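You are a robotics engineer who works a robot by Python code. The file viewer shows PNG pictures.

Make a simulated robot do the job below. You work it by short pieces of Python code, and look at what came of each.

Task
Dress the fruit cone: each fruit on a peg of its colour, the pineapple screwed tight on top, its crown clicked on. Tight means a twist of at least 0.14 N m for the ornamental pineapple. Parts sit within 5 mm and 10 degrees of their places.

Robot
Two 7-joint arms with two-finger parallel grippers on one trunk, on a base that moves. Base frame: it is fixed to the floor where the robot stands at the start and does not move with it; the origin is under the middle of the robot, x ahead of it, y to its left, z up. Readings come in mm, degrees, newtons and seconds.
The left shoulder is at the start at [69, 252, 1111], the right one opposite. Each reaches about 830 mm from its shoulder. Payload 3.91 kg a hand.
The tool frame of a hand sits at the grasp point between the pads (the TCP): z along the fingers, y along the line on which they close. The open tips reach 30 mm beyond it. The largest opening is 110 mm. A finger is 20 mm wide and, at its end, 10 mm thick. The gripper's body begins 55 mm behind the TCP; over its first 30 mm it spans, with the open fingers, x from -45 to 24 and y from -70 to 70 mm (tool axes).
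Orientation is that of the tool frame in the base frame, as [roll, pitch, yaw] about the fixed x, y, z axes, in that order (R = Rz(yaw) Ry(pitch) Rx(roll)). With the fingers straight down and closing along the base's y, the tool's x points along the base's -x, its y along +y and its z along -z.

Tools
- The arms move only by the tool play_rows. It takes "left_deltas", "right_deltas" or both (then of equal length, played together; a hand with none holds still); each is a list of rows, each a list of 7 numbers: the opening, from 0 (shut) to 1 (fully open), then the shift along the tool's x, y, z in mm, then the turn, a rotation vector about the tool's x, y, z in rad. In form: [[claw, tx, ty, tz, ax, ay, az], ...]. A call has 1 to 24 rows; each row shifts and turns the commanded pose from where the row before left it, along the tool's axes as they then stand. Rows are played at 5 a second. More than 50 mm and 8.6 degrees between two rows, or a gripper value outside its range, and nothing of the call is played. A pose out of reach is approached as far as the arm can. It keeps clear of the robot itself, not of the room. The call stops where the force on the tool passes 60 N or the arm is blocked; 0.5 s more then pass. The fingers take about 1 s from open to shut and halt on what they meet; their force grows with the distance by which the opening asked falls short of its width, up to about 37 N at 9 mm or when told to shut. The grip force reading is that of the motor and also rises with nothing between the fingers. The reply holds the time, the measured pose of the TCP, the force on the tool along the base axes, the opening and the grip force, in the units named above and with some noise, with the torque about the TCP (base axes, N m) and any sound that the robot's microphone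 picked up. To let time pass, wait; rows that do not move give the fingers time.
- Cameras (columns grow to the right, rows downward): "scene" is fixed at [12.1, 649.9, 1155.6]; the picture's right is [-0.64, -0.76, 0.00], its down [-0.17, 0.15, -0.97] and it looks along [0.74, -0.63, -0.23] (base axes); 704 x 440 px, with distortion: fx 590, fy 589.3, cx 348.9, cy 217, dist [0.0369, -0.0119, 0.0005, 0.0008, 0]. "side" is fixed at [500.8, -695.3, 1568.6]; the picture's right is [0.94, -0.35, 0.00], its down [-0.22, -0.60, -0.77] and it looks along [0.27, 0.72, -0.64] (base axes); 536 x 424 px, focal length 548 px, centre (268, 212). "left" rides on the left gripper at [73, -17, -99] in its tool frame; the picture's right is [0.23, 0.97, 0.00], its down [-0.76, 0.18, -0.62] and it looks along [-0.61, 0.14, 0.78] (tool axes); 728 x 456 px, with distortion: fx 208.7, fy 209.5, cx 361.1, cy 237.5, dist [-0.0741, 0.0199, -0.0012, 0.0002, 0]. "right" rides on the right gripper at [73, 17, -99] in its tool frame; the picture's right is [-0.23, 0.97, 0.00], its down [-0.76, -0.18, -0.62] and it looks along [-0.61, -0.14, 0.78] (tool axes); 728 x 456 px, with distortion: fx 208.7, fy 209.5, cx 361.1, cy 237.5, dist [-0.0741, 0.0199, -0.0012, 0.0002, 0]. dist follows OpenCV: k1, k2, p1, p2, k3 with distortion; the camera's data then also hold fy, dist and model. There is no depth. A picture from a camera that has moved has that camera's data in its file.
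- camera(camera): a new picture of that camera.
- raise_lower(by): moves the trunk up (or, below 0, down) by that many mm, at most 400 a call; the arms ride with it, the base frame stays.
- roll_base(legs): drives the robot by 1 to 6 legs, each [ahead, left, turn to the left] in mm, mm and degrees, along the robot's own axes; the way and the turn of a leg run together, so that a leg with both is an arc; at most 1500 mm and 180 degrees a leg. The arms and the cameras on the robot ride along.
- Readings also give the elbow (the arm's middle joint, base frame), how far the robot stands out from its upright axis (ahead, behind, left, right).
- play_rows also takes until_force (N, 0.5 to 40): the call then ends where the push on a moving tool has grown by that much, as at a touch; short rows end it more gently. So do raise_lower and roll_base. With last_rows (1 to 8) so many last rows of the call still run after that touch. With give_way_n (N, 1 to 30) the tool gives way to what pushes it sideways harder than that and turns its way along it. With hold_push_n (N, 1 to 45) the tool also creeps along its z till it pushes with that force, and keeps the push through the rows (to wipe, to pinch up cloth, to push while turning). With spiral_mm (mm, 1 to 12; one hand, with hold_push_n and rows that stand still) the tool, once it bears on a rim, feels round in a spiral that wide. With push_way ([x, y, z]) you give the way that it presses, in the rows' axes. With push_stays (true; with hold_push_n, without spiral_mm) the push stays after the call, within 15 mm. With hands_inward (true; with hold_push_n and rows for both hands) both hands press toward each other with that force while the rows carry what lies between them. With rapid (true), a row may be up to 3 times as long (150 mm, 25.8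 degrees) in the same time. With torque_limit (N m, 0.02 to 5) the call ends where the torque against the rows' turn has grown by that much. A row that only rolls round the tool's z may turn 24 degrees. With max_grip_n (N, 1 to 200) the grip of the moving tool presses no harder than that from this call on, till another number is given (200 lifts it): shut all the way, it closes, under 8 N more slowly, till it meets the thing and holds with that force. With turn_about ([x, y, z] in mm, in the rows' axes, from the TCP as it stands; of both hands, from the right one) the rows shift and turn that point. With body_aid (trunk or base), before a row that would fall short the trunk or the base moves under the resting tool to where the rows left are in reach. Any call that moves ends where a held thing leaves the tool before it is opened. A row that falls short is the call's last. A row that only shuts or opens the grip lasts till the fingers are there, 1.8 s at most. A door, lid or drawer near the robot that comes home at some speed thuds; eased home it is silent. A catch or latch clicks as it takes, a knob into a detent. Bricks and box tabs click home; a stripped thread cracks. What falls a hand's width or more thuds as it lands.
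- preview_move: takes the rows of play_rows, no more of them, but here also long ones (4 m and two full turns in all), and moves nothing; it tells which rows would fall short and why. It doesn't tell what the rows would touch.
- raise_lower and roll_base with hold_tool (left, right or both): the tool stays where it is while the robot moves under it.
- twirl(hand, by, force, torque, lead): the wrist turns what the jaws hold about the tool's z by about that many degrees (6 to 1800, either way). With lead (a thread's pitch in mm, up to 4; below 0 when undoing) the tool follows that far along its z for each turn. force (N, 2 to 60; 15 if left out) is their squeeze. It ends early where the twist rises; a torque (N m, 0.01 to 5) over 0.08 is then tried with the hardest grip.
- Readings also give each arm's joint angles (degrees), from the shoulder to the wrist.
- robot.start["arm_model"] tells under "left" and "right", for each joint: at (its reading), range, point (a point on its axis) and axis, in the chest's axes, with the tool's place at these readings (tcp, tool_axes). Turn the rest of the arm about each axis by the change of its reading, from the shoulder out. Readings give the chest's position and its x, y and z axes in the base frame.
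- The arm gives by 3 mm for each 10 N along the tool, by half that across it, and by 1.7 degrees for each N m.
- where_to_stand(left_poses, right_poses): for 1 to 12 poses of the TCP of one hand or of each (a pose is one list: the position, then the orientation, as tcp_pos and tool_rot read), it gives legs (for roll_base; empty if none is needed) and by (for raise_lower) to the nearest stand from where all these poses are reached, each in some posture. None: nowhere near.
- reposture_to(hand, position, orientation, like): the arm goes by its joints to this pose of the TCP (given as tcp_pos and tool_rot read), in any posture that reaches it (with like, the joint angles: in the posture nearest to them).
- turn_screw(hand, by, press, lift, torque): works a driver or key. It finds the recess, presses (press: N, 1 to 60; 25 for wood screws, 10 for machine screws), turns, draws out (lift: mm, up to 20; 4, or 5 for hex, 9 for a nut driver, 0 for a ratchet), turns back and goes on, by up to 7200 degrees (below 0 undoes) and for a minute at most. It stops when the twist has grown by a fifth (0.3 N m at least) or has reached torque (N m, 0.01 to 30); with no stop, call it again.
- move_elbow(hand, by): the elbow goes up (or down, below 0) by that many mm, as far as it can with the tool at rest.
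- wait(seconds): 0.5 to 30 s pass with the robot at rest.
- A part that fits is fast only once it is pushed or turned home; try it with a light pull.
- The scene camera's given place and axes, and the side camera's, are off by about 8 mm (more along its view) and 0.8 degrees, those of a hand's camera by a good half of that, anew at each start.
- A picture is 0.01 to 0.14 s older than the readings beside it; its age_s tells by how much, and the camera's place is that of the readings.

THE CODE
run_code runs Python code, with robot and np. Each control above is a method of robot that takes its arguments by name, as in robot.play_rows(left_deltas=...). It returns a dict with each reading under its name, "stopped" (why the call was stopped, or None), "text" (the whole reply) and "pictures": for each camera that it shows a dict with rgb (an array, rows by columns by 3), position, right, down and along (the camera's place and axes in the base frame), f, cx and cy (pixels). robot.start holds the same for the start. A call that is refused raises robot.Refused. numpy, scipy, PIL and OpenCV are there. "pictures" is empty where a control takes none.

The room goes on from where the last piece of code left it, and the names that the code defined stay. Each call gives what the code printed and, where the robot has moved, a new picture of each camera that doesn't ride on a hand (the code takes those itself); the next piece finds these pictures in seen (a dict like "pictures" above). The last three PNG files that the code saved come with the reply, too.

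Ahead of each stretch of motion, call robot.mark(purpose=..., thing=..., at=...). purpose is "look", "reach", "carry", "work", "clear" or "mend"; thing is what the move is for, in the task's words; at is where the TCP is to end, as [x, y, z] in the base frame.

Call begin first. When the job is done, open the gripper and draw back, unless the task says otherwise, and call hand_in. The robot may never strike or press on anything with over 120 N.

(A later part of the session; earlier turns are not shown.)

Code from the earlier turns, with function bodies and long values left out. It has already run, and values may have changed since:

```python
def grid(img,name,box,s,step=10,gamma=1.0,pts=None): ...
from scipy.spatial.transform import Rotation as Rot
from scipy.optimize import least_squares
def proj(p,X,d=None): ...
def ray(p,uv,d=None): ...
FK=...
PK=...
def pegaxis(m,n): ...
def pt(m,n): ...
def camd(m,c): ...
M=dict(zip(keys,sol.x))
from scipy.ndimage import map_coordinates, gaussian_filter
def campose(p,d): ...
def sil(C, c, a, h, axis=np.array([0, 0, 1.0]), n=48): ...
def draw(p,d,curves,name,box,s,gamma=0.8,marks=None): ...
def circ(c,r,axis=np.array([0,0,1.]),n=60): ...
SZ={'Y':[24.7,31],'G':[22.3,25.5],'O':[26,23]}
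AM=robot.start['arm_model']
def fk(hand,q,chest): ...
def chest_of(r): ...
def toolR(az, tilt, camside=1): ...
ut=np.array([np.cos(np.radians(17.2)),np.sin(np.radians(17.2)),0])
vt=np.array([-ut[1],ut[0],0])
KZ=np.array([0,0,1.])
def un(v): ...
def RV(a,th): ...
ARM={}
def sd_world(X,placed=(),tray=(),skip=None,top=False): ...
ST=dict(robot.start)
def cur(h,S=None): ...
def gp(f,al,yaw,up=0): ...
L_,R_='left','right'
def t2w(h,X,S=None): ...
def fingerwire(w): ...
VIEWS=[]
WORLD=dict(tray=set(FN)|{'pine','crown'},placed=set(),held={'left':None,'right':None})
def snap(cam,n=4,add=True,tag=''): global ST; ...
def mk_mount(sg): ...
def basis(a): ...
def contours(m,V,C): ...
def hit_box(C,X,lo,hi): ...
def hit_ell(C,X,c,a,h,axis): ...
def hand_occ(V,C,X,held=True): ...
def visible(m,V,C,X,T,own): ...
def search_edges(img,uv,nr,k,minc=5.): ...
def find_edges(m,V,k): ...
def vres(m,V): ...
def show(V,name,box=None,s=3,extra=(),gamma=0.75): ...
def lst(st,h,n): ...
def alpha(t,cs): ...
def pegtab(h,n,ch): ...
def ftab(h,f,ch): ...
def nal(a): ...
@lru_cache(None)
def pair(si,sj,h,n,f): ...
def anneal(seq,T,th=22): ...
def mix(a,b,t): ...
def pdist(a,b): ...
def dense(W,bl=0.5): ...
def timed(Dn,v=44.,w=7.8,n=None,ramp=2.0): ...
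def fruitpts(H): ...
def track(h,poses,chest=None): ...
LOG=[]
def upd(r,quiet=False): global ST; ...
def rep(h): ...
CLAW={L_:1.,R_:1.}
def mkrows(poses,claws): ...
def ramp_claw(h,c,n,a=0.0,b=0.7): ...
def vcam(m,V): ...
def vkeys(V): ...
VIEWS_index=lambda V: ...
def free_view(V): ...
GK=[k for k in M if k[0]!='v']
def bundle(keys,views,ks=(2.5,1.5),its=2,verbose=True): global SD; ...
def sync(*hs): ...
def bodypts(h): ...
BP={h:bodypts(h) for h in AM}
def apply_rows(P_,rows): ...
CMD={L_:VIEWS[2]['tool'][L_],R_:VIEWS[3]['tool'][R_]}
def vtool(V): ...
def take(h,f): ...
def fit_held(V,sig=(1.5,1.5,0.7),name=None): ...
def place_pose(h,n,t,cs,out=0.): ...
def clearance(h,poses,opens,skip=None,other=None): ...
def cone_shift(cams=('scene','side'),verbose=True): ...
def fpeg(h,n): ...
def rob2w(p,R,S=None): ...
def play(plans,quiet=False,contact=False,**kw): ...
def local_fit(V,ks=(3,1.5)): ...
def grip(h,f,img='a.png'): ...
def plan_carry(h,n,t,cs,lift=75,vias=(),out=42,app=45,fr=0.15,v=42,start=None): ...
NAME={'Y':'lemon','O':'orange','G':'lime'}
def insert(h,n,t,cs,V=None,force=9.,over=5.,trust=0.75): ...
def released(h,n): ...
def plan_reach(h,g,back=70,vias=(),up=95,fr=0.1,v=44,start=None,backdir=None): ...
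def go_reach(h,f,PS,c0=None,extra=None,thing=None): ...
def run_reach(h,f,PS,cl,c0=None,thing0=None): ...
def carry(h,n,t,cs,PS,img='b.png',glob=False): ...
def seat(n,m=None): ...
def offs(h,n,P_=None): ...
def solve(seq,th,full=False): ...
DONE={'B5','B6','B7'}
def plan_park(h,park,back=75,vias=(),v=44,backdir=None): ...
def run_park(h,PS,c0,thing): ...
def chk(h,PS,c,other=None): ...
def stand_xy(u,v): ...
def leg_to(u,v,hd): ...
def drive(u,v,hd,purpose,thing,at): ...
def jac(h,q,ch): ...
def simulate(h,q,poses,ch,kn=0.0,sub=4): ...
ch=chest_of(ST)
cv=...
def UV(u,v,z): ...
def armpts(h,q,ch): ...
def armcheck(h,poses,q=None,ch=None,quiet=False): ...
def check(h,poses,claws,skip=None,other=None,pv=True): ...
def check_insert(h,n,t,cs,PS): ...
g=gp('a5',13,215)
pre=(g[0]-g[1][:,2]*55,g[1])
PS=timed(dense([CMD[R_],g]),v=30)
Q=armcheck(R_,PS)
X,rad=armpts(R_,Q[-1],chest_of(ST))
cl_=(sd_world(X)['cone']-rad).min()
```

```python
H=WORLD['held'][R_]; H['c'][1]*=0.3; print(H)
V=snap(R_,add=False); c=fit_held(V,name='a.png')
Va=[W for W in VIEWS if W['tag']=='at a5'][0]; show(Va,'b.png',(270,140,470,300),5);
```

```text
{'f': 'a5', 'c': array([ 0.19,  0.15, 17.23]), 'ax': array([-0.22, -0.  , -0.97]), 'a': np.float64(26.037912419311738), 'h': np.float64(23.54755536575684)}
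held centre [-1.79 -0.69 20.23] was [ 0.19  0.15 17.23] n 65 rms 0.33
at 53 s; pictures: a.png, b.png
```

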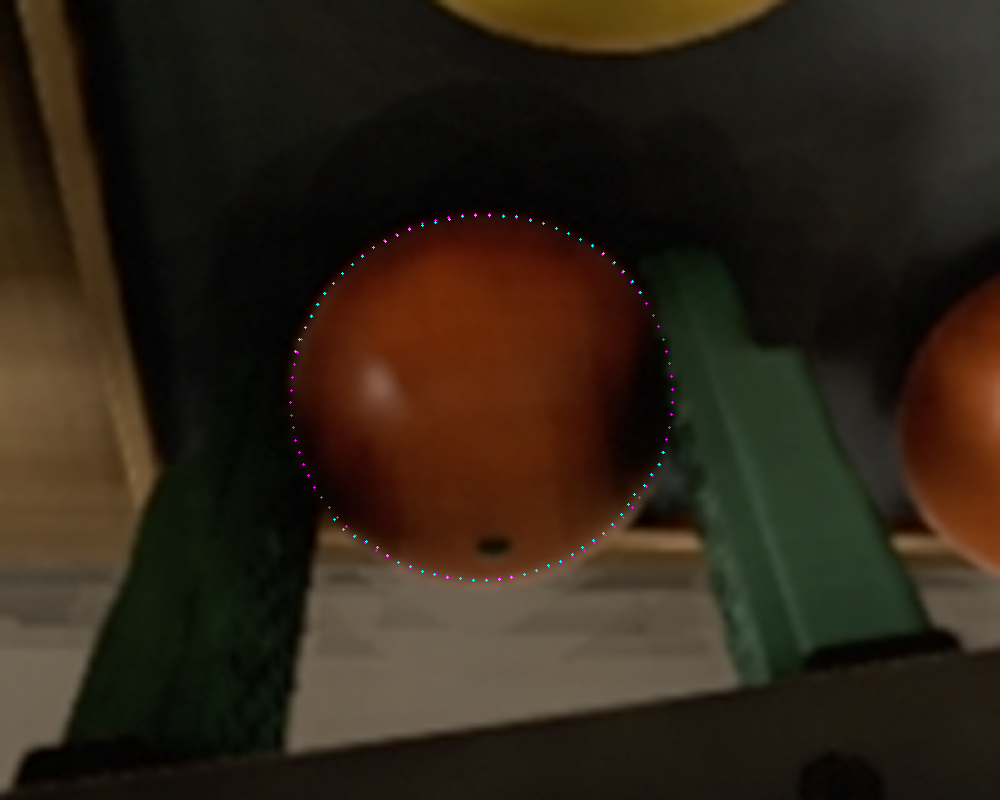

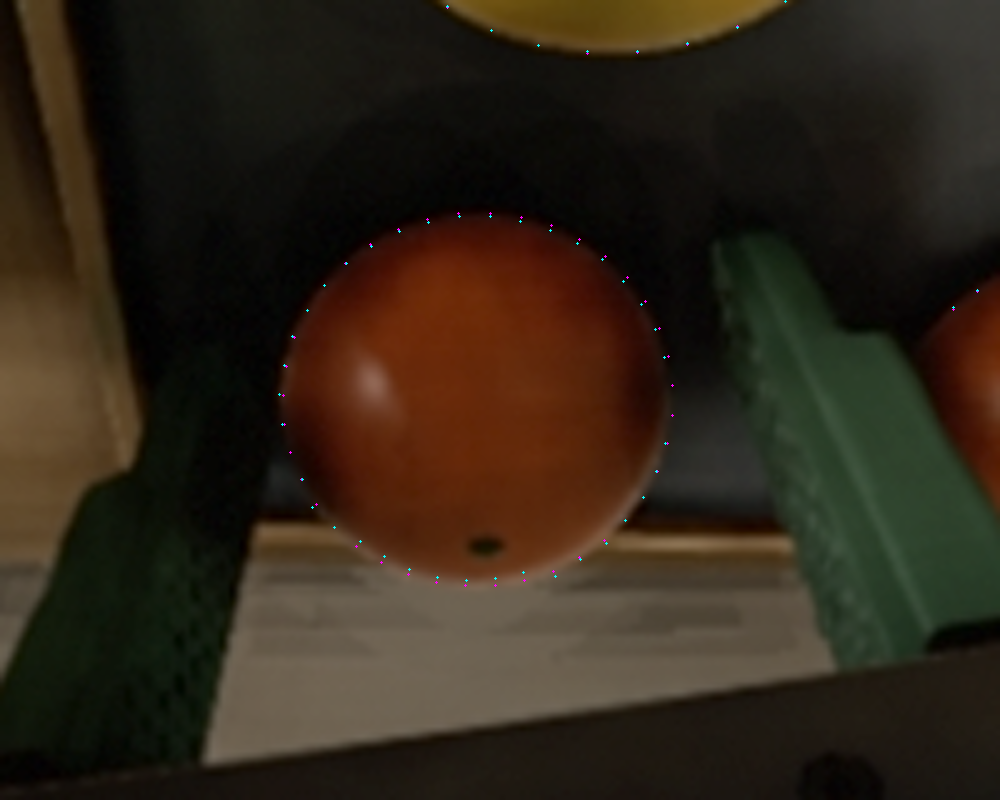

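```python
def fit_held(V,sig=(1.5,1.5,0.3),name=None):
    h=V['cam']; H=WORLD['held'][h]; p,R=V['tool'][h]; d=camd(M,h); C,_=campose(V['p'],d)
    img=gaussian_filter((V['p']['rgb']/255.)**0.75*255,(0.5,0.5,0)); c0=np.r_[H['c'],0]; c=c0.copy(); w=V['open'][h]/2; sg=np.r_[sig,0.5]
    S_=lambda c:sil(C,R@c[:3]+p,H['a']+c[3],H['h']+c[3],R@H['ax'],90)
    for k in(4,2,1.5):
        X,uz=S_(c); ct=R.T@(C-p); x=(X-p)@R
        occ=hit_box(ct,x,(-12,w-0.5,-56),(12,w+20,32))|hit_box(ct,x,(-12,-w-20,-56),(12,-w+0.5,32))|(np.abs(uz)>0.84)
        uv=proj(V['p'],X,d); tg=un(np.roll(uv,-1,0)-np.roll(uv,1,0)); nr=np.stack([tg[:,1],-tg[:,0]],1)
        idx=np.where(~occ)[0]; off,good=search_edges(img,uv[idx],nr[idx],k); idx=idx[good]; e=uv[idx]+nr[idx]*off[good,None]
        f=lambda c:np.r_[((proj(V['p'],S_(c)[0][idx],d)-e)*nr[idx]).sum(1)/0.8,(c-c0)/sg]
        s=least_squares(f,c,loss='soft_l1'); c=s.x
    if name: draw(V['p'],d,[X,pole(h,V)],name,(270,140,470,300),4,0.7,e)
    print('  held centre',c,'was',c0[:3],'n',len(idx),'rms',round(float(np.median(np.abs(s.fun))*1.2),2)); return c[:3]
TOP={'Y':35.5,'G':28.5,'O':23.5}
def pole(h,V):
    H=WORLD['held'][h]; p,R=V['tool'][h]; return circ(R@(H['c']+H['ax']*TOP[FK[H['f']]])+p,1.5,R@H['ax'],12)
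def grip(h,f,img='a.png'):
    V=snap(h,tag='at '+f); local_fit(V); p,R=vtool(V); e=R.T@(pt(M,f)-p); print('  fruit in tool',e)
    if np.hypot(e[0],e[1])>5: show(V,img,None,2); raise RuntimeError('fruit is off')
    P_=CMD[h]; w=2*SZ[FK[f]][0]; e2=(e+P_[1].T@(pt(M,f)-P_[0]))/2
    if abs(e2[1])>1.0 or abs(e2[0])>2.5:
        tg=(P_[0]+R@np.array([e2[0],e2[1],0]),P_[1]); r=play({h:([P_,tg,tg],[(w+7)/110,0])},contact=True)
    else: r=play({h:([P_,P_],[0])},contact=True)
    take(h,f); H=WORLD['held'][h]; H['c'][1]*=0.3
    V=snap(h,add=False); c=fit_held(V,name=img)
    if not(w-6<ST[h+'_opening']<w+1.5): raise RuntimeError('odd width')
def carry(h,n,t,cs,PS,img='b.png',glob=False):
    robot.mark(purpose='carry',thing=NAME[PK[n]],at=[float(v) for v in place_pose(h,n,t,cs,0)[0]])
    r=play({h:(PS+[PS[-1]],0)})
    if r['stopped']: raise RuntimeError('stopped')
    V=snap(h,tag='pre '+n); free_view(V)
    if glob: bundle(GK,VIEWS,ks=(2.5,1.5),verbose=False); print({k:round(float(M[k]),2) for k in ['cx','cy','phi','el','zB','zM','zT','zY']+[f'{h}{i}' for i in range(6)]},np.round([M[k] for k in vkeys(V)],2))
    else: local_fit(V)
    H=WORLD['held'][h]; c=fit_held(V)
    if np.linalg.norm(c-H['c'])>3.5: raise RuntimeError('fruit moved in the hand')
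    H['c']=0.35*H['c']+0.65*c
    p,R=vtool(V); C,_=campose(V['p'],vcam(M,V))
    show(V,img,(150,20,580,320),3,extra=[sil(C,R@H['c']+p,H['a'],H['h'],R@H['ax'])[0],circ(R@(H['c']+H['ax']*TOP[FK[H['f']]])+p,1.5,R@H['ax'],12)]); return V
c=fit_held(V,name='a.png')
def tiltR(yaw,lean_az,t):
    """tool with its x toward yaw, its body leaning by t toward lean_az"""
    a=np.radians(lean_az); return Rot.from_rotvec(np.array([-np.sin(a),np.cos(a),0])*np.radians(t)).as_matrix()@toolR(yaw,0,1)
PS=plan_carry(R_,'B2',32,-1,lift=85,vias=[(UV(790,-150,965),tiltR(200,215,3)),(UV(760,-330,965),tiltR(170,-10,15))],app=35)
check(R_,PS,0,skip='B2',pv=False); check_insert(R_,'B2',32,-1,PS)
```

```text
held centre [ 0.31 -0.32 17.26 -0.61] was [ 0.19  0.15 17.23] n 69 rms 0.32
right 16 rows; finger: table=10@0 b5=23@0 B2=32@16 | body: a4=39@0 T1=50@16 leaflet=50@6.5 | held: table=1@0 a4=34@1 M2=34@12.5 | other (4, 212)
  arm: cone=30@0/7 leaflet=46@0/15 T2=65@0/6 other=214 | least margin j6 23@14 | max step 11 | end q [ 129   76 -109  111  -60   89 -106] E [ 663. -447. 1115.]
  insert: finger: cone=15@3 B2=21@3 B3=26@3 | body: T1=9@3 cone=33@3 M2=41@3 | held: cone=3@3 table=29@3 M2=32@3 | other (3, 526)
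  arm: cone=30@0/7 leaflet=46@0/15 T2=65@0/6 other=214 | least margin j6 23@14 | max step 11 | end q [ 126   76 -111  116  -63   82 -104] E [ 660. -449. 1108.]
  preview: every row is in reach
at 53 s; pictures: scene, side, a.png
```

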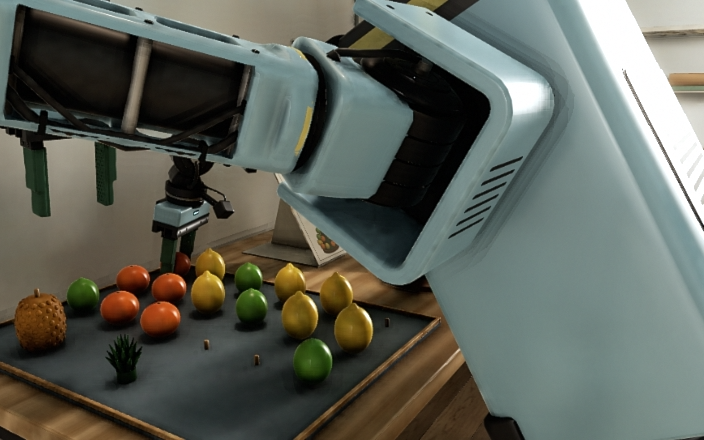

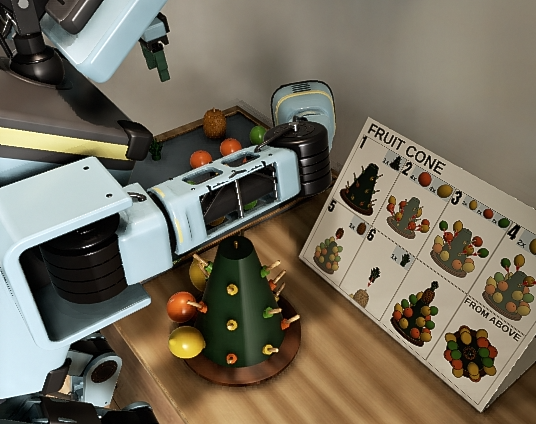

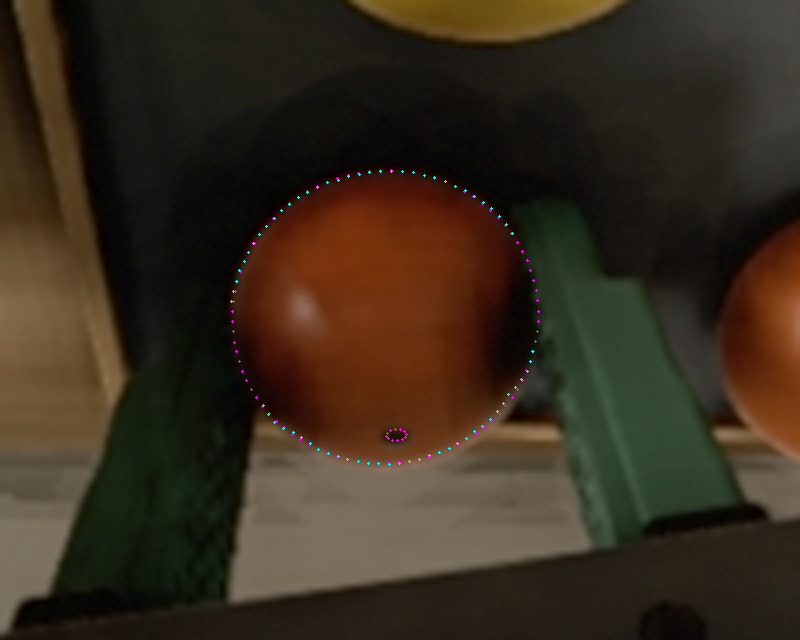

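```python
V=carry(R_,'B2',32,-1,PS,glob=True); print(offs(R_,'B2',vtool(V)))
```

```text
t 56.9 stopped: - 
  right [790.41, -185.94, 898.85] [179.993, -32.638, 152.536] F [-1.3, -0.5, -0.1] T [0.01, 0.02, 0.0] open 47.9 36.9 q [130.5, 75.8, -110.8, 110.8, -59.3, 88.0, -106.1] E [663.3, -444.9, 1116.9]
   off target [-0.5  3.2 -2. ] 0.39
{'cx': 671.87, 'cy': -127.18, 'phi': -117.46, 'el': 44.79, 'zB': 840.44, 'zM': 901.57, 'zT': 962.6, 'zY': 835.53, 'right0': -3.23, 'right1': -2.78, 'right2': -3.1, 'right3': -0.3, 'right4': -0.09, 'right5': -0.17} [-0.77  0.18  0.02 -0.06 -0.09 -0.03]
  held centre [-0.21 -0.55 17.24 -0.52] was [ 0.19  0.15 17.23] n 70 rms 0.41
{'side': 1.23, 'up': 0.12, 'out': 39.33, 'tilt': 0.31}
at 57 s; pictures: scene, side, b.png
```

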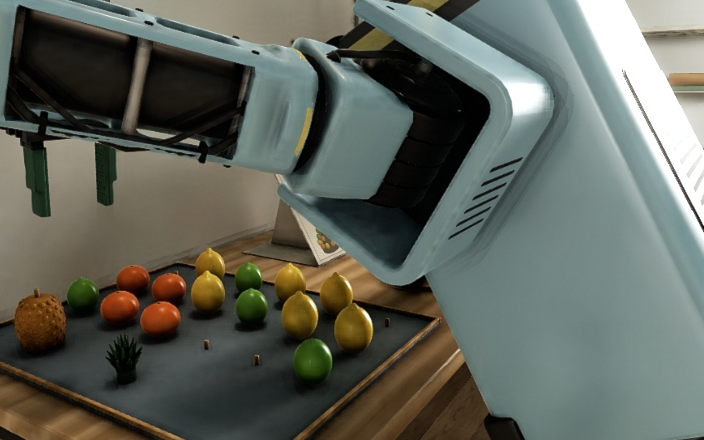

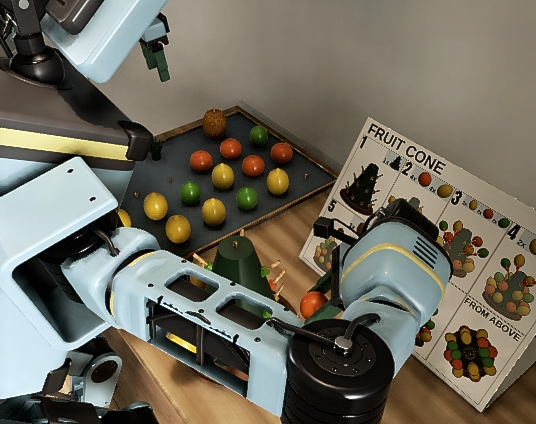

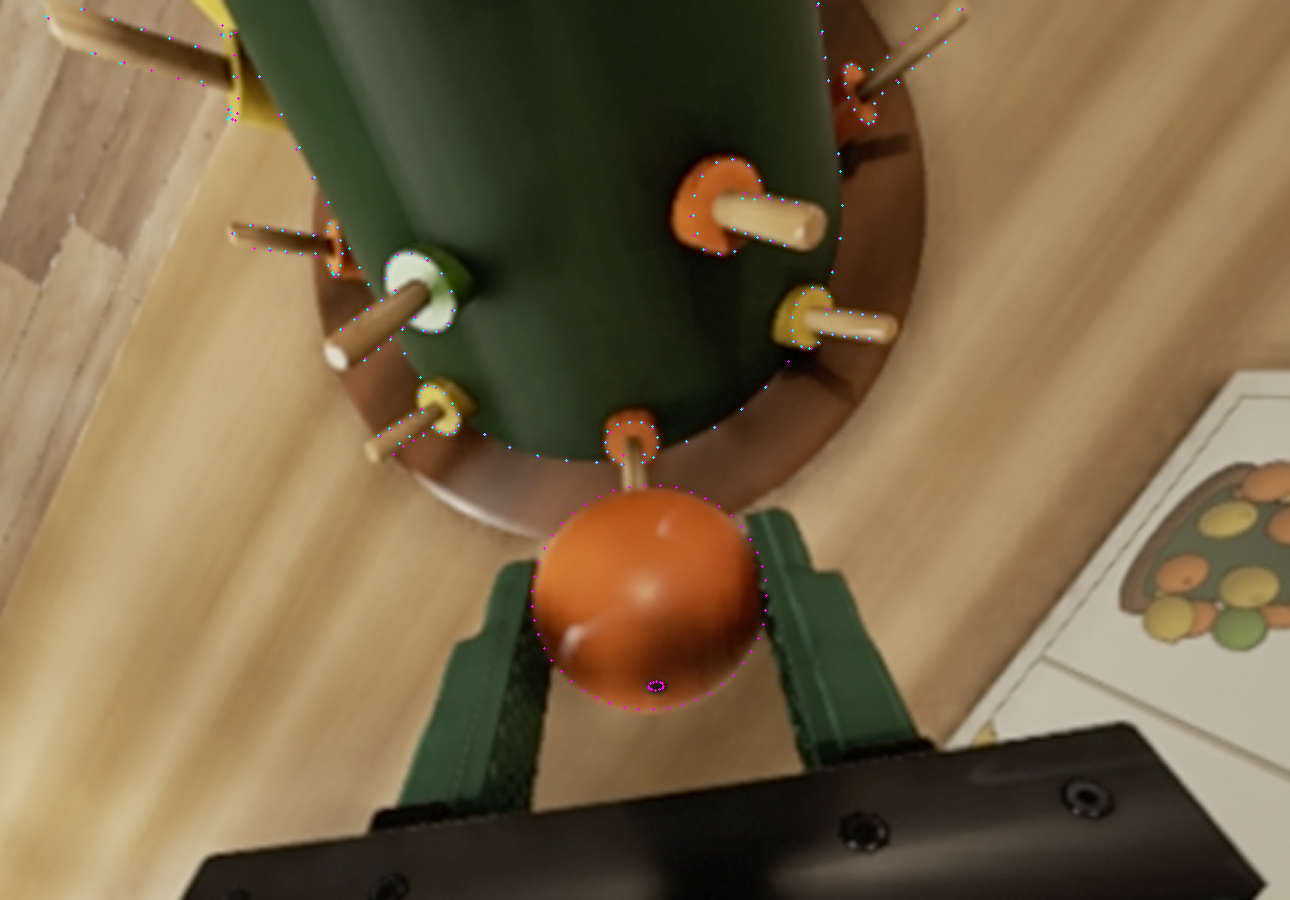

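```python
sync(R_); print(cur(R_)[0],PS[-1][0],CMD[R_][0],ST['chest position'])
r=robot.wait(seconds=0.5); upd({k:v for k,v in r.items() if 'joints allow' not in k},True); sync(R_); print(cur(R_)[0],ST['chest position'],r['time'])
print([(l['time'],l['chest position']) for l in LOG[-8:]])
```

```text
[ 790.41 -185.94  898.85] [ 790.86 -189.15  900.88] [ 790.68 -187.86  900.07] [392.2, 67.4, 1114.7]
[ 790.69 -185.93  899.15] [392.2, 67.5, 1114.7] 57.4
[(41.8, [52.7, 1.0, 1117.6]), (44.8, [52.4, -0.5, 1116.4]), (47.4, [391.4, 67.5, 1115.9]), (50.7, [391.4, 67.5, 1115.7]), (52.1, [391.4, 67.4, 1115.7]), (53.2, [391.4, 67.5, 1115.7]), (56.9, [392.2, 67.4, 1114.7]), (57.4, [392.2, 67.5, 1114.7])]
at 57 s; pictures: scene, side
```

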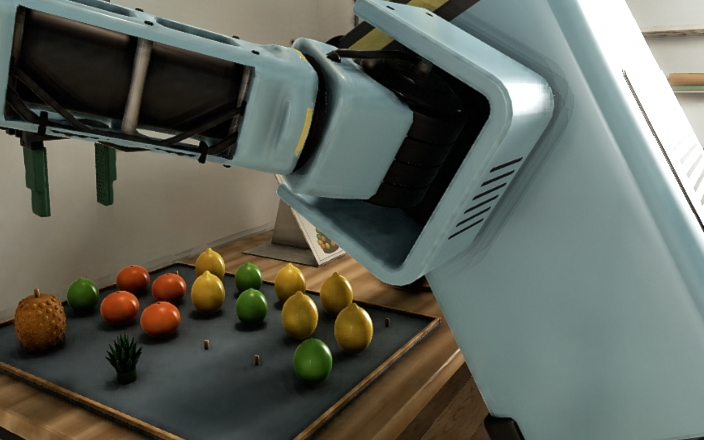

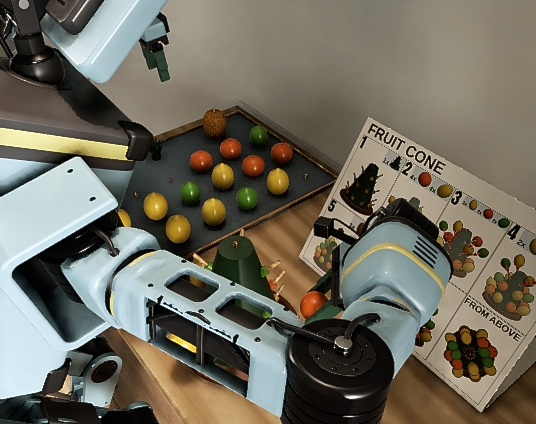

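```python
def play(plans,quiet=False,contact=False,**kw):
    """plans: {hand:(poses,claws)}; poses[0] is the commanded pose at the start"""
    rows={h:mkrows(*pl) for h,pl in plans.items()}; n=max(len(r) for r in rows.values())
    for h in rows: rows[h]+=[[rows[h][-1][0],0,0,0,0,0,0]]*(n-len(rows[h])); CLAW[h]=rows[h][-1][0]
    k=int(np.ceil(n/24)); sz=int(np.ceil(n/k))
    for i in range(0,n,sz):
        r=robot.play_rows(**{h+'_deltas':rows[h][i:i+sz] for h in rows},**kw)
        r={k:v for k,v in r.items() if 'joints allow' not in k and not k.startswith('stopped in')}; upd(r,True)
        ex={k:v for k,v in r.items() if k not in robot.start and 'mean force' not in k}
        print('t',r['time'],'stopped:',(r['stopped'] or '-')[:200 if 'until_force' not in kw else 75],ex or '')
        for h in rows: CMD[h]=apply_rows(CMD[h],rows[h][i:i+sz])
        if r['stopped']: break
    for h in plans:
        sync(h); ps=plans[h][0]
        if r['stopped'] and 'until_force' in kw:
            Dn=[mix(a,b,t) for a,b in zip(ps[:-1],ps[1:]) for t in np.linspace(0,1,21)]; CMD[h]=min(Dn,key=lambda q:np.linalg.norm(q[0]-cur(h)[0]))
        elif r['stopped'] or 'hold_push_n' in kw or 'give_way_n' in kw: CMD[h]=cur(h)
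        elif not contact: CMD[h]=(mix(CMD[h],cur(h),0.65)[0],mix(CMD[h],cur(h),0.2)[1])
        if not quiet: rep(h); print('   off target',np.round(cur(h)[0]-ps[-1][0],1),np.round(Rot.from_matrix(cur(h)[1]@ps[-1][1].T).as_rotvec(degrees=True),2))
    return r
def insert(h,n,t,cs,V=None,force=9.,over=5.,trust=0.5):
    act=vtool(V) if V is not None else cur(h); o=offs(h,n,act); print('  before',o); o=o['out']
    err=CMD[h][0]-cur(h)[0]; vis=(V['tool'][h][0]-act[0])*0.7; c,d=pegaxis(M,n); w=np.cross(d,un(np.cross(KZ,d)))
    def cmd(out):
        T=place_pose(h,n,t,cs,out); Q=CMD[h][1]@act[1].T
        return T[0]+err*trust+vis-0.5*w,Q@T[1]
    a=min(o-3,36.); outs=np.linspace(a,-over,max(2,int(np.ceil((a+over)/5))+1))
    ps=[CMD[h]]+[cmd(x) for x in outs]
    r=play({h:(ps,0)},until_force=force,contact=True); o=offs(h,n); print('  ',o,fpeg(h,n)); return o
o=insert(R_,'B2',32,-1,V,trust=0.7)
```

```text
before {'side': 1.23, 'up': 0.12, 'out': 39.33, 'tilt': 0.31}
t 59.1 stopped: stopped in row 6 (right hand): the force on the tool changed by as much as  
  right [779.61, -184.45, 889.96] [-179.846, -32.174, 152.301] F [-0.6, 1.1, 0.6] T [0.02, -0.02, -0.02] open 48.0 36.9 q [129.1, 76.3, -110.9, 113.2, -60.8, 86.0, -104.8] E [661.0, -446.1, 1114.4]
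   off target [ 17.5 -10.2  22. ] [ 0.01  0.01 -0.39]
   {'side': -1.36, 'up': 0.75, 'out': 25.62, 'tilt': 0.27} {'Fside': 0.7, 'Fup': 1.2, 'Fout': -0.3}
at 59 s; pictures: scene, side
```

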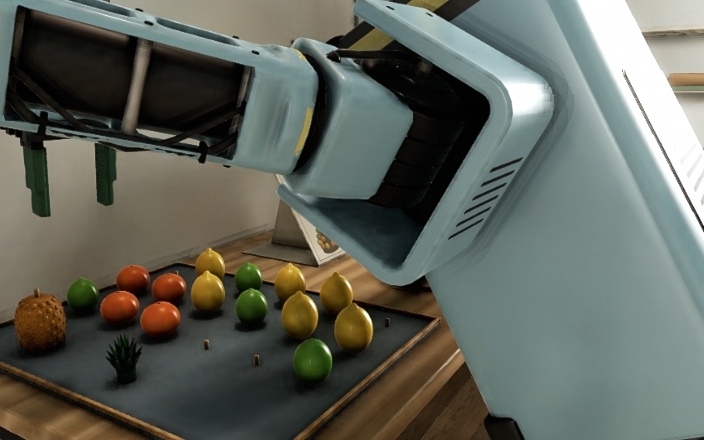

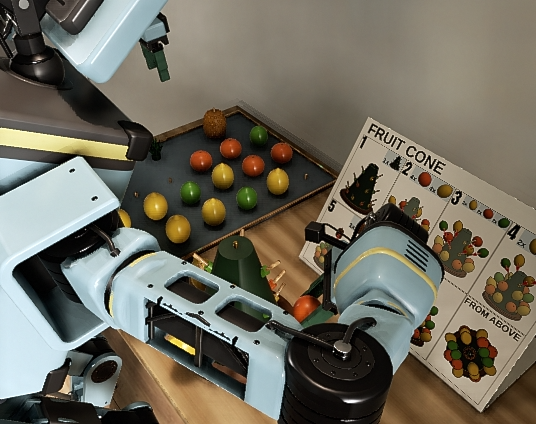

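```python
def look(h,n,img='a.png'):
    V=snap(h,tag='mid '+n); local_fit(V); H=WORLD['held'][h]; c=fit_held(V); p,R=vtool(V); C,_=campose(V['p'],vcam(M,V))
    show(V,img,(230,90,500,300),4,extra=[sil(C,R@H['c']+p,H['a'],H['h'],R@H['ax'])[0],circ(R@(H['c']+H['ax']*TOP[FK[H['f']]])+p,1.5,R@H['ax'],12)])
    print('  ',offs(h,n),offs(h,n,vtool(V))); return V
V=look(R_,'B2'); print(offs(R_,'B2',CMD[R_]))
```

```text
view mid B2 169 0.45 [ 1.14 -0.35  0.2  -0.01  0.07 -0.04]
  held centre [-0.27 -0.45 17.25 -0.54] was [-0.07 -0.31 17.24] n 69 rms 0.37
   {'side': -1.36, 'up': 0.75, 'out': 25.62, 'tilt': 0.27} {'side': -0.05, 'up': 0.48, 'out': 25.31, 'tilt': 0.29}
{'side': -0.52, 'up': -0.59, 'out': 25.61, 'tilt': 0.15}
at 59 s; pictures: a.png
```

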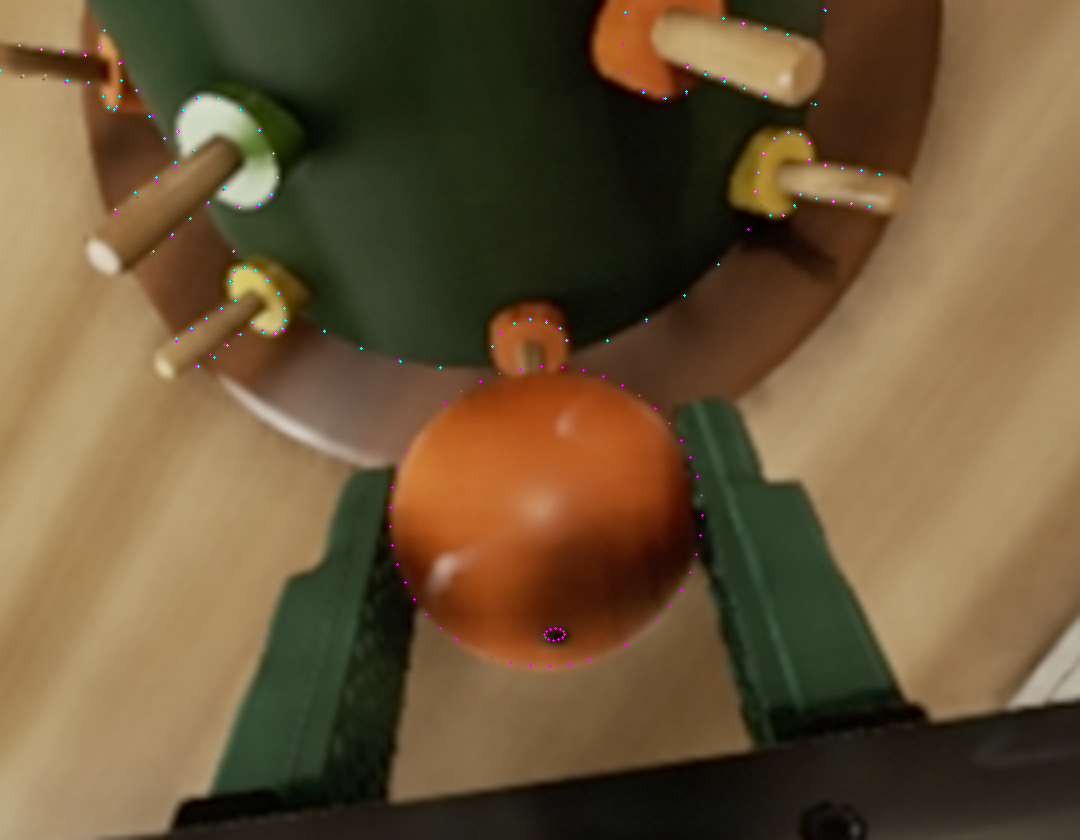

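```python
def push_on(h,n,ds=0.,du=0.,force=11.,over=5.):
    c,d=pegaxis(M,n); t=un(np.cross(KZ,d)); w=np.cross(d,t); P_=CMD[h]; o=offs(h,n)['out']
    xs=np.linspace(1,o+over,max(2,int(np.ceil((o+over)/5))+1))
    r=play({h:([P_]+[(P_[0]+ds*t+du*w-d*x,P_[1]) for x in xs],0)},until_force=force,contact=True); o=offs(h,n); print('  ',o,fpeg(h,n)); return o
o=push_on(R_,'B2',0.7,0.2)
```

```text
t 61.5 stopped: stopped in row 8 (right hand): the force on the tool changed by as much as  
  right [764.15, -175.25, 873.01] [179.838, -31.97, 152.434] F [1.0, 0.4, -0.4] T [0.0, 0.04, -0.02] open 48.0 37.2 q [126.7, 76.9, -111.3, 116.6, -63.0, 82.3, -103.2] E [653.9, -449.0, 1107.0]
   off target [ 2.3 -2.   5.4] [ 0.16 -0.3  -0.42]
   {'side': -0.16, 'up': 1.23, 'out': 0.94, 'tilt': 0.57} {'Fside': 0.8, 'Fup': -0.8, 'Fout': 0.2}
at 61 s; pictures: scene, side
```

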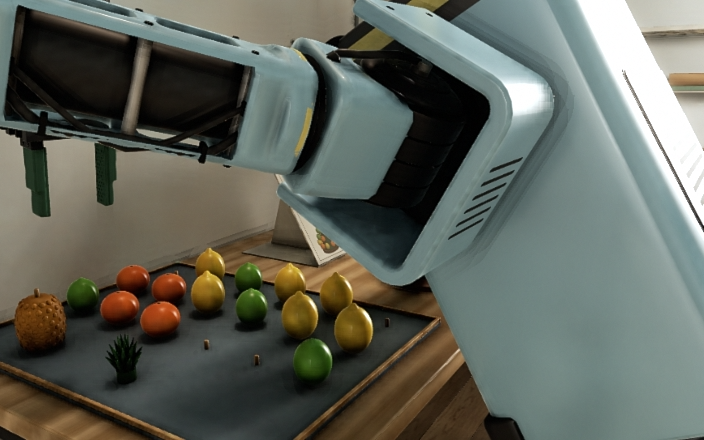

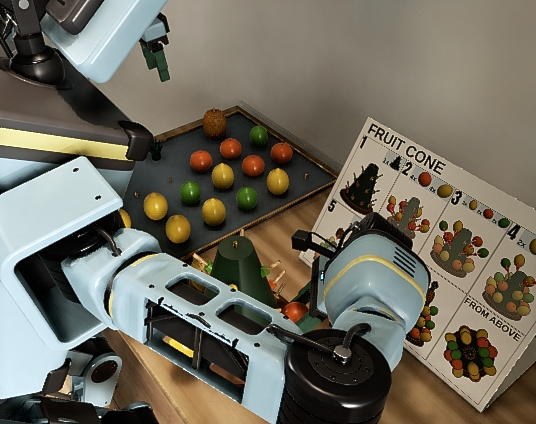

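```python
c0=released(R_,'B2'); DONE.add('B2')
g=gp('a4',13,212)
PS=plan_reach(R_,g,back=75,backdir=pegaxis(M,'B2')[1],vias=[(UV(765,-300,975),tiltR(175,-10,12)),(UV(800,-140,975),tiltR(205,215,6))],up=90)
ok,cl=go_reach(R_,'a4',PS,c0)
```

```text
right 16 rows; finger: B2=4@0.5 a4=8@16 table=17@16 | body: T1=10@0 cone=34@0 a4=38@16 | other (13, 187)
  arm: cone=43@16/2 leaflet=78@16/15 T0=81@16/3 other=192 | least margin j6 24@3 | max step 7 | end q [ 123   10 -107   86  -97   67 -119] E [ 804. -113. 1119.]
  preview: every row is in reach
at 61 s; pictures: scene, side
```

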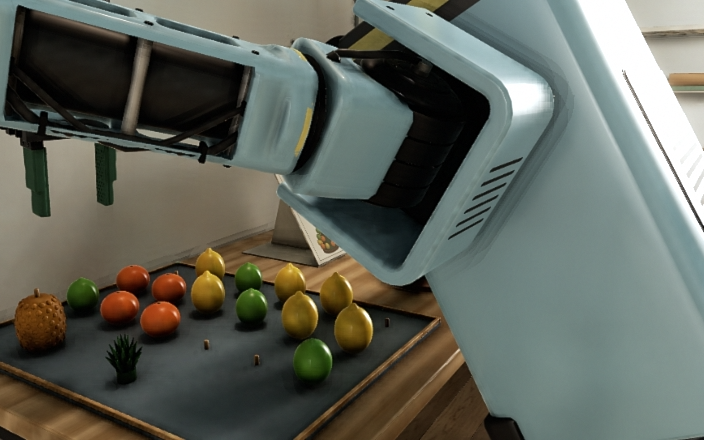

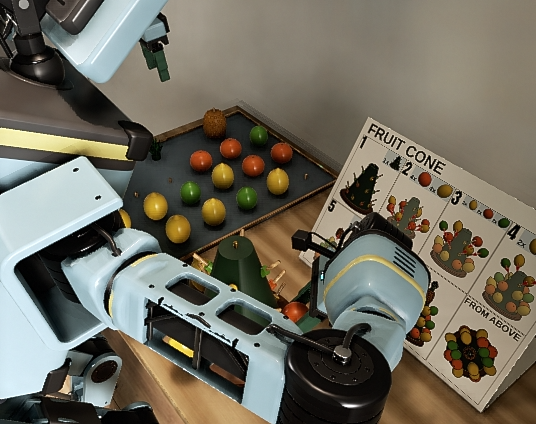

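```python
run_reach(R_,'a4',PS,cl,c0,'orange'); grip(R_,'a4')
def plan_carry(h,n,t,cs,lift=75,vias=(),out=36,app=35,fr=0.12,v=42,start=None,slow=12):
    P_=start or CMD[h]; tgt=place_pose(h,n,t,cs,out+slow); d=pegaxis(M,n)[1]
    W=[P_]+([(P_[0]+KZ*lift,P_[1])] if lift else []); bl=[(0.6,0.5)] if lift else []
    for x in vias: W.append(x); bl.append(0.5)
    A=(tgt[0]+d*app,mix(tgt,W[-1],fr)[1]); W+=[A,tgt]; bl.append((0.5,0.85))
    return timed(dense(W,bl),v=v)+[place_pose(h,n,t,cs,out+slow*k) for k in(0.5,0)]
def check_insert(h,n,t,cs,PS):
    ps=[place_pose(h,n,t,cs,o) for o in(36,24,12,0)]; H=WORLD['held'][h]
    print('  insert:',clearance(h,ps,2*H['a'],skip=n)); armcheck(h,PS+ps[1:])
    rows=mkrows(PS[:-1:2]+[PS[-1]]+ps[2:],0); t=robot.preview_move(**{h+'_deltas':rows})['text']; print('  preview:',t); return t.startswith('every')
def check_carry(h,n,t,cs,PS):
    print(h,len(PS)-1,'rows;',clearance(h,PS,2*WORLD['held'][h]['a'],skip=n)); return check_insert(h,n,t,cs,PS)
PS=plan_carry(R_,'B3',32,-1,lift=85,vias=[(UV(775,-170,960),tiltR(203,17,8))],app=20)
check_carry(R_,'B3',32,-1,PS)
```

```text
t 62.0 stopped: - 
t 65.6 stopped: - 
  right [873.17, 204.67, 851.35] [179.907, 12.851, -148.431] F [-1.1, 0.1, 0.4] T [0.01, 0.0, -0.03] open 65.1 0.0 q [122.4, 10.3, -106.9, 85.2, -97.0, 67.4, -118.5] E [805.1, -113.1, 1113.2]
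   off target [-0.8 -0.3  0.2] [-0.    0.17 -0.41]
  view at a4 135 0.34 [ 0.62 -0.8   0.61  0.01 -0.01  0.02]
  fruit in tool [-0.92 -0.8  15.42]
t 66.9 stopped: - 
  right [873.48, 205.55, 849.91] [179.869, 12.775, -147.992] F [-0.8, 0.1, -0.3] T [0.0, -0.03, 0.01] open 46.2 36.8 q [122.4, 10.4, -106.9, 85.3, -97.0, 67.3, -119.0] E [805.1, -113.1, 1113.2]
   off target [ 0.   0.8 -1.4] [-0.01  0.22  0.12]
  held centre [ 0.32 -0.51 14.93 -0.53] was [-0.44 -0.23 14.84] n 64 rms 0.42
right 14 rows; finger: table=17@0 b4=27@0.5 B3=30@14 | body: leaflet=43@12 b3=46@0 a3=52@0 | held: table=3@0 M2=34@14 cone=35@14 | other (1, 189)
  insert: finger: B2=11@3 cone=18@3 B3=21@3 | body: T2=25@3 M2=37@3 cone=37@3 | held: cone=3@3 B2=24@3 M2=26@3 | other (0, 431)
  arm: leaflet=35@12/19 cone=45@0/2 T1=67@17/15 other=191 | least margin j6 17@11 | max step 6 | end q [ 124   51 -109  110  -66   93 -126] E [ 762. -341. 1117.]
  preview: every row is in reach
at 67 s; pictures: scene, side, a.png
```

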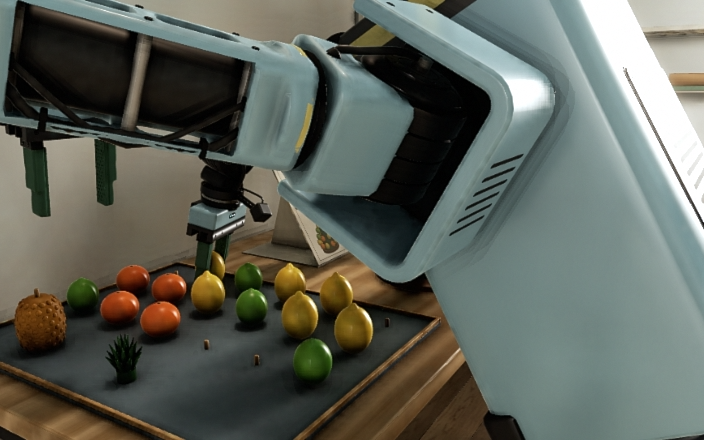

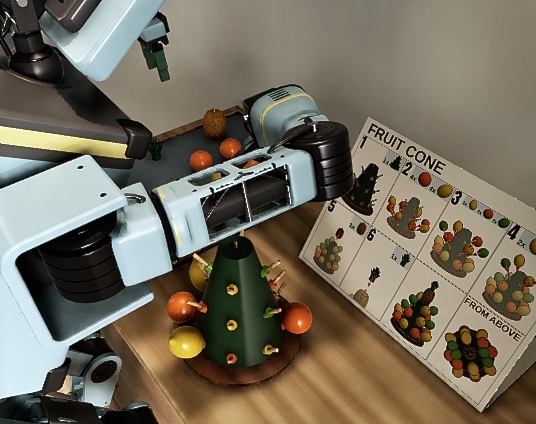

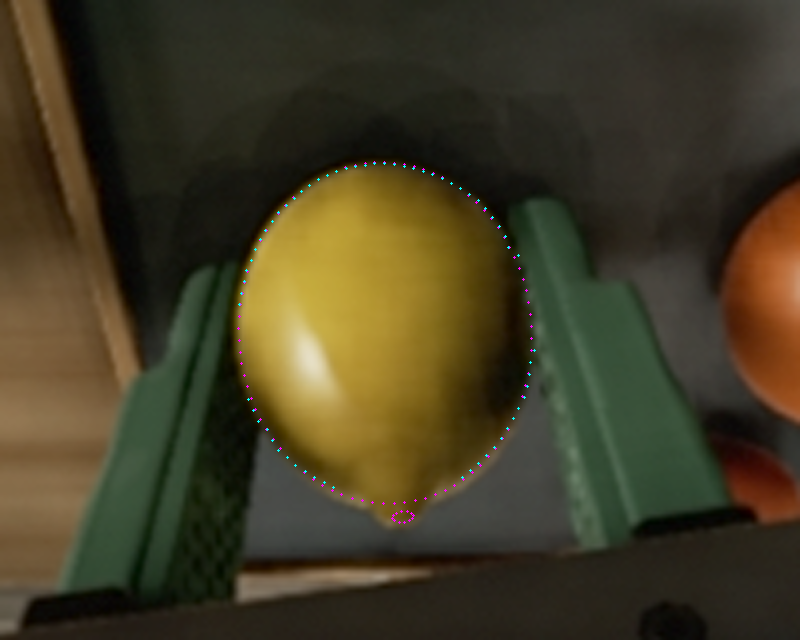

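```python
WORLD['held'][R_]['c']=np.array([0.1,-0.4,15.3])
def grip(h,f,img='a.png'):
    V=snap(h,tag='at '+f); local_fit(V); p,R=vtool(V); e=R.T@(pt(M,f)-p); print('  fruit in tool',e)
    if np.hypot(e[0],e[1])>5: show(V,img,None,2); raise RuntimeError('fruit is off')
    P_=CMD[h]; w=2*SZ[FK[f]][0]; sh=np.zeros(3)
    if abs(e[1])>1.2 or abs(e[0])>2.5:
        sh=np.array([e[0],e[1],0]); tg=(P_[0]+R@sh,P_[1]); r=play({h:([P_,tg,tg],[(w+7)/110,0])},contact=True)
    else: r=play({h:([P_,P_],[0])},contact=True)
    take(h,f); H=WORLD['held'][h]; H['c']=0.75*(e-sh)+0.25*H['c']; H['c'][1]*=0.3; H['ax']=un(H['ax']+R.T@KZ)
    V=snap(h,add=False); c=fit_held(V,name=img); H['c']=(H['c']+c)/2
    if not(w-6<ST[h+'_opening']<w+1.5): raise RuntimeError('odd width')
def insert(h,n,t,cs,V,force=10.,over=5.,gain=0.75):
    act=vtool(V); o=offs(h,n,act); print('  before',o,offs(h,n))
    ps=[CMD[h]]; c,d=pegaxis(M,n); tt=un(np.cross(KZ,d)); w=np.cross(d,tt)
    lat=-gain*(o['side']*tt+(o['up']+0.3)*w); a=o['out']
    T=place_pose(h,n,t,cs,a); Rn=CMD[h][1]@act[1].T@T[1] if o['tilt']>0.8 else CMD[h][1]
    xs=list(np.linspace(2.5,a+over,max(2,int(np.ceil((a+over-2.5)/5))+1)))
    ps+=[(CMD[h][0]+lat-d*x,Rn) for x in xs]
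    r=play({h:(ps,0)},until_force=force,contact=True); o=offs(h,n); print('  ',o,fpeg(h,n)); return o
V=carry(R_,'B3',32,-1,PS)
o=insert(R_,'B3',32,-1,V)
```

```text
t 70.3 stopped: - 
  right [798.74, -87.12, 898.95] [-179.671, -32.495, -162.747] F [-0.8, -0.2, -1.1] T [0.0, -0.01, -0.02] open 46.2 37.2 q [125.3, 48.4, -106.6, 104.4, -63.4, 97.6, -127.9] E [767.2, -328.7, 1128.1]
   off target [-0.1 -0.3 -0.6] [-0.37 -0.06 -0.02]
  view pre B3 206 0.34 [ 0.68  0.15 -0.17  0.04  0.03  0.04]
  held centre [-0.12 -0.53 15.34 -0.34] was [ 0.1 -0.4 15.3] n 61 rms 0.28
  before {'side': 0.09, 'up': -0.07, 'out': 35.11, 'tilt': 0.2} {'side': -0.7, 'up': -0.01, 'out': 34.92, 'tilt': 0.25}
t 72.9 stopped: stopped in row 9 (right hand): the force on the tool changed by as much as  
  right [775.28, -94.87, 875.55] [-179.752, -32.371, -162.584] F [0.2, 0.9, 0.8] T [0.02, -0.01, 0.01] open 46.2 37.2 q [122.6, 50.9, -107.3, 109.6, -66.3, 94.4, -125.8] E [764.5, -342.1, 1113.2]
   off target [3.5 0.8 4.8] [-0.19 -0.14  0.1 ]
   {'side': -1.04, 'up': 0.68, 'out': 0.91, 'tilt': 0.29} {'Fside': 0.8, 'Fup': 0.2, 'Fout': 0.9}
at 73 s; pictures: scene, side, b.png
```

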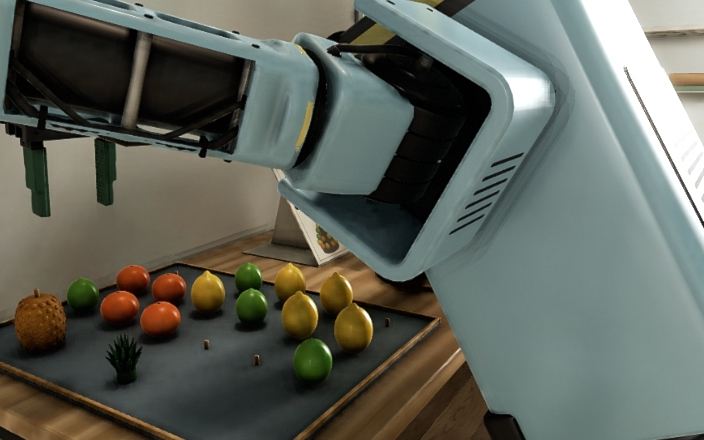

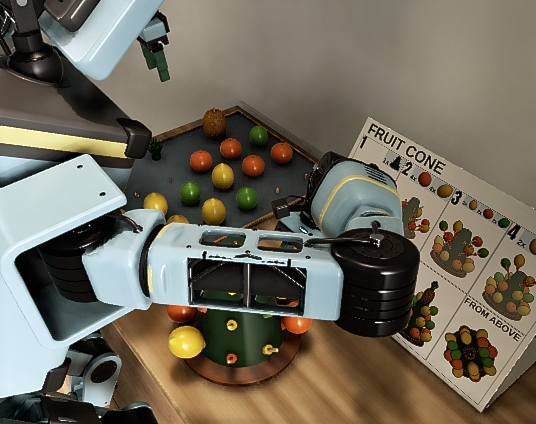

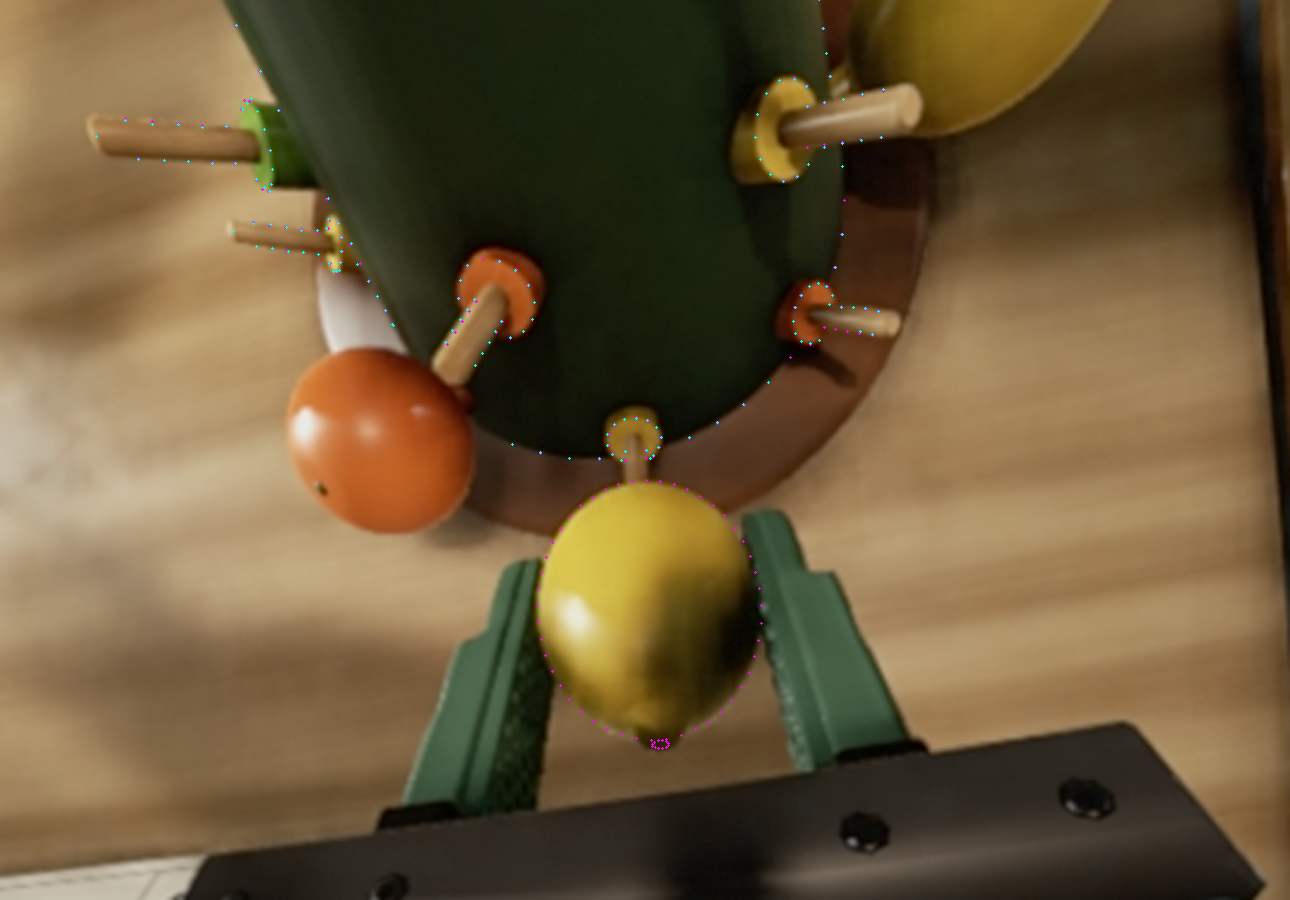

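```python
grid(seen['scene']['rgb'],'a.png',(400,250,704,440),4,step=20,gamma=0.7)
grid(seen['side']['rgb'],'b.png',(0,290,170,424),7,step=20,gamma=0.7)
x,y,hd=ST['robot x, y, heading']; Q=RV(KZ,np.radians(hd))
for c,uv in(('scene',(487,418)),('scene',(430,275)),('side',(62,368))):
    C,v=ray(seen[c],uv,camd(M,c)); C=Q.T@(C-[x,y,0]); v=Q.T@v[0]
    print(c,uv,[(C+v*(yy-C[1])/v[1]).round() for yy in((100,140,180) if c=='scene' else(-100,-140,-180))])
```

```text
scene (487, 418) [array([ 28., 100., 780.]), array([ 14., 140., 806.]), array([ -0., 180., 832.])]
scene (430, 275) [array([100., 100., 933.]), array([ 80., 140., 948.]), array([ 61., 180., 963.])]
side (62, 368) [array([   5., -100.,  736.]), array([   2., -140.,  786.]), array([  -1., -180.,  836.])]
at 73 s; pictures: a.png, b.png
```

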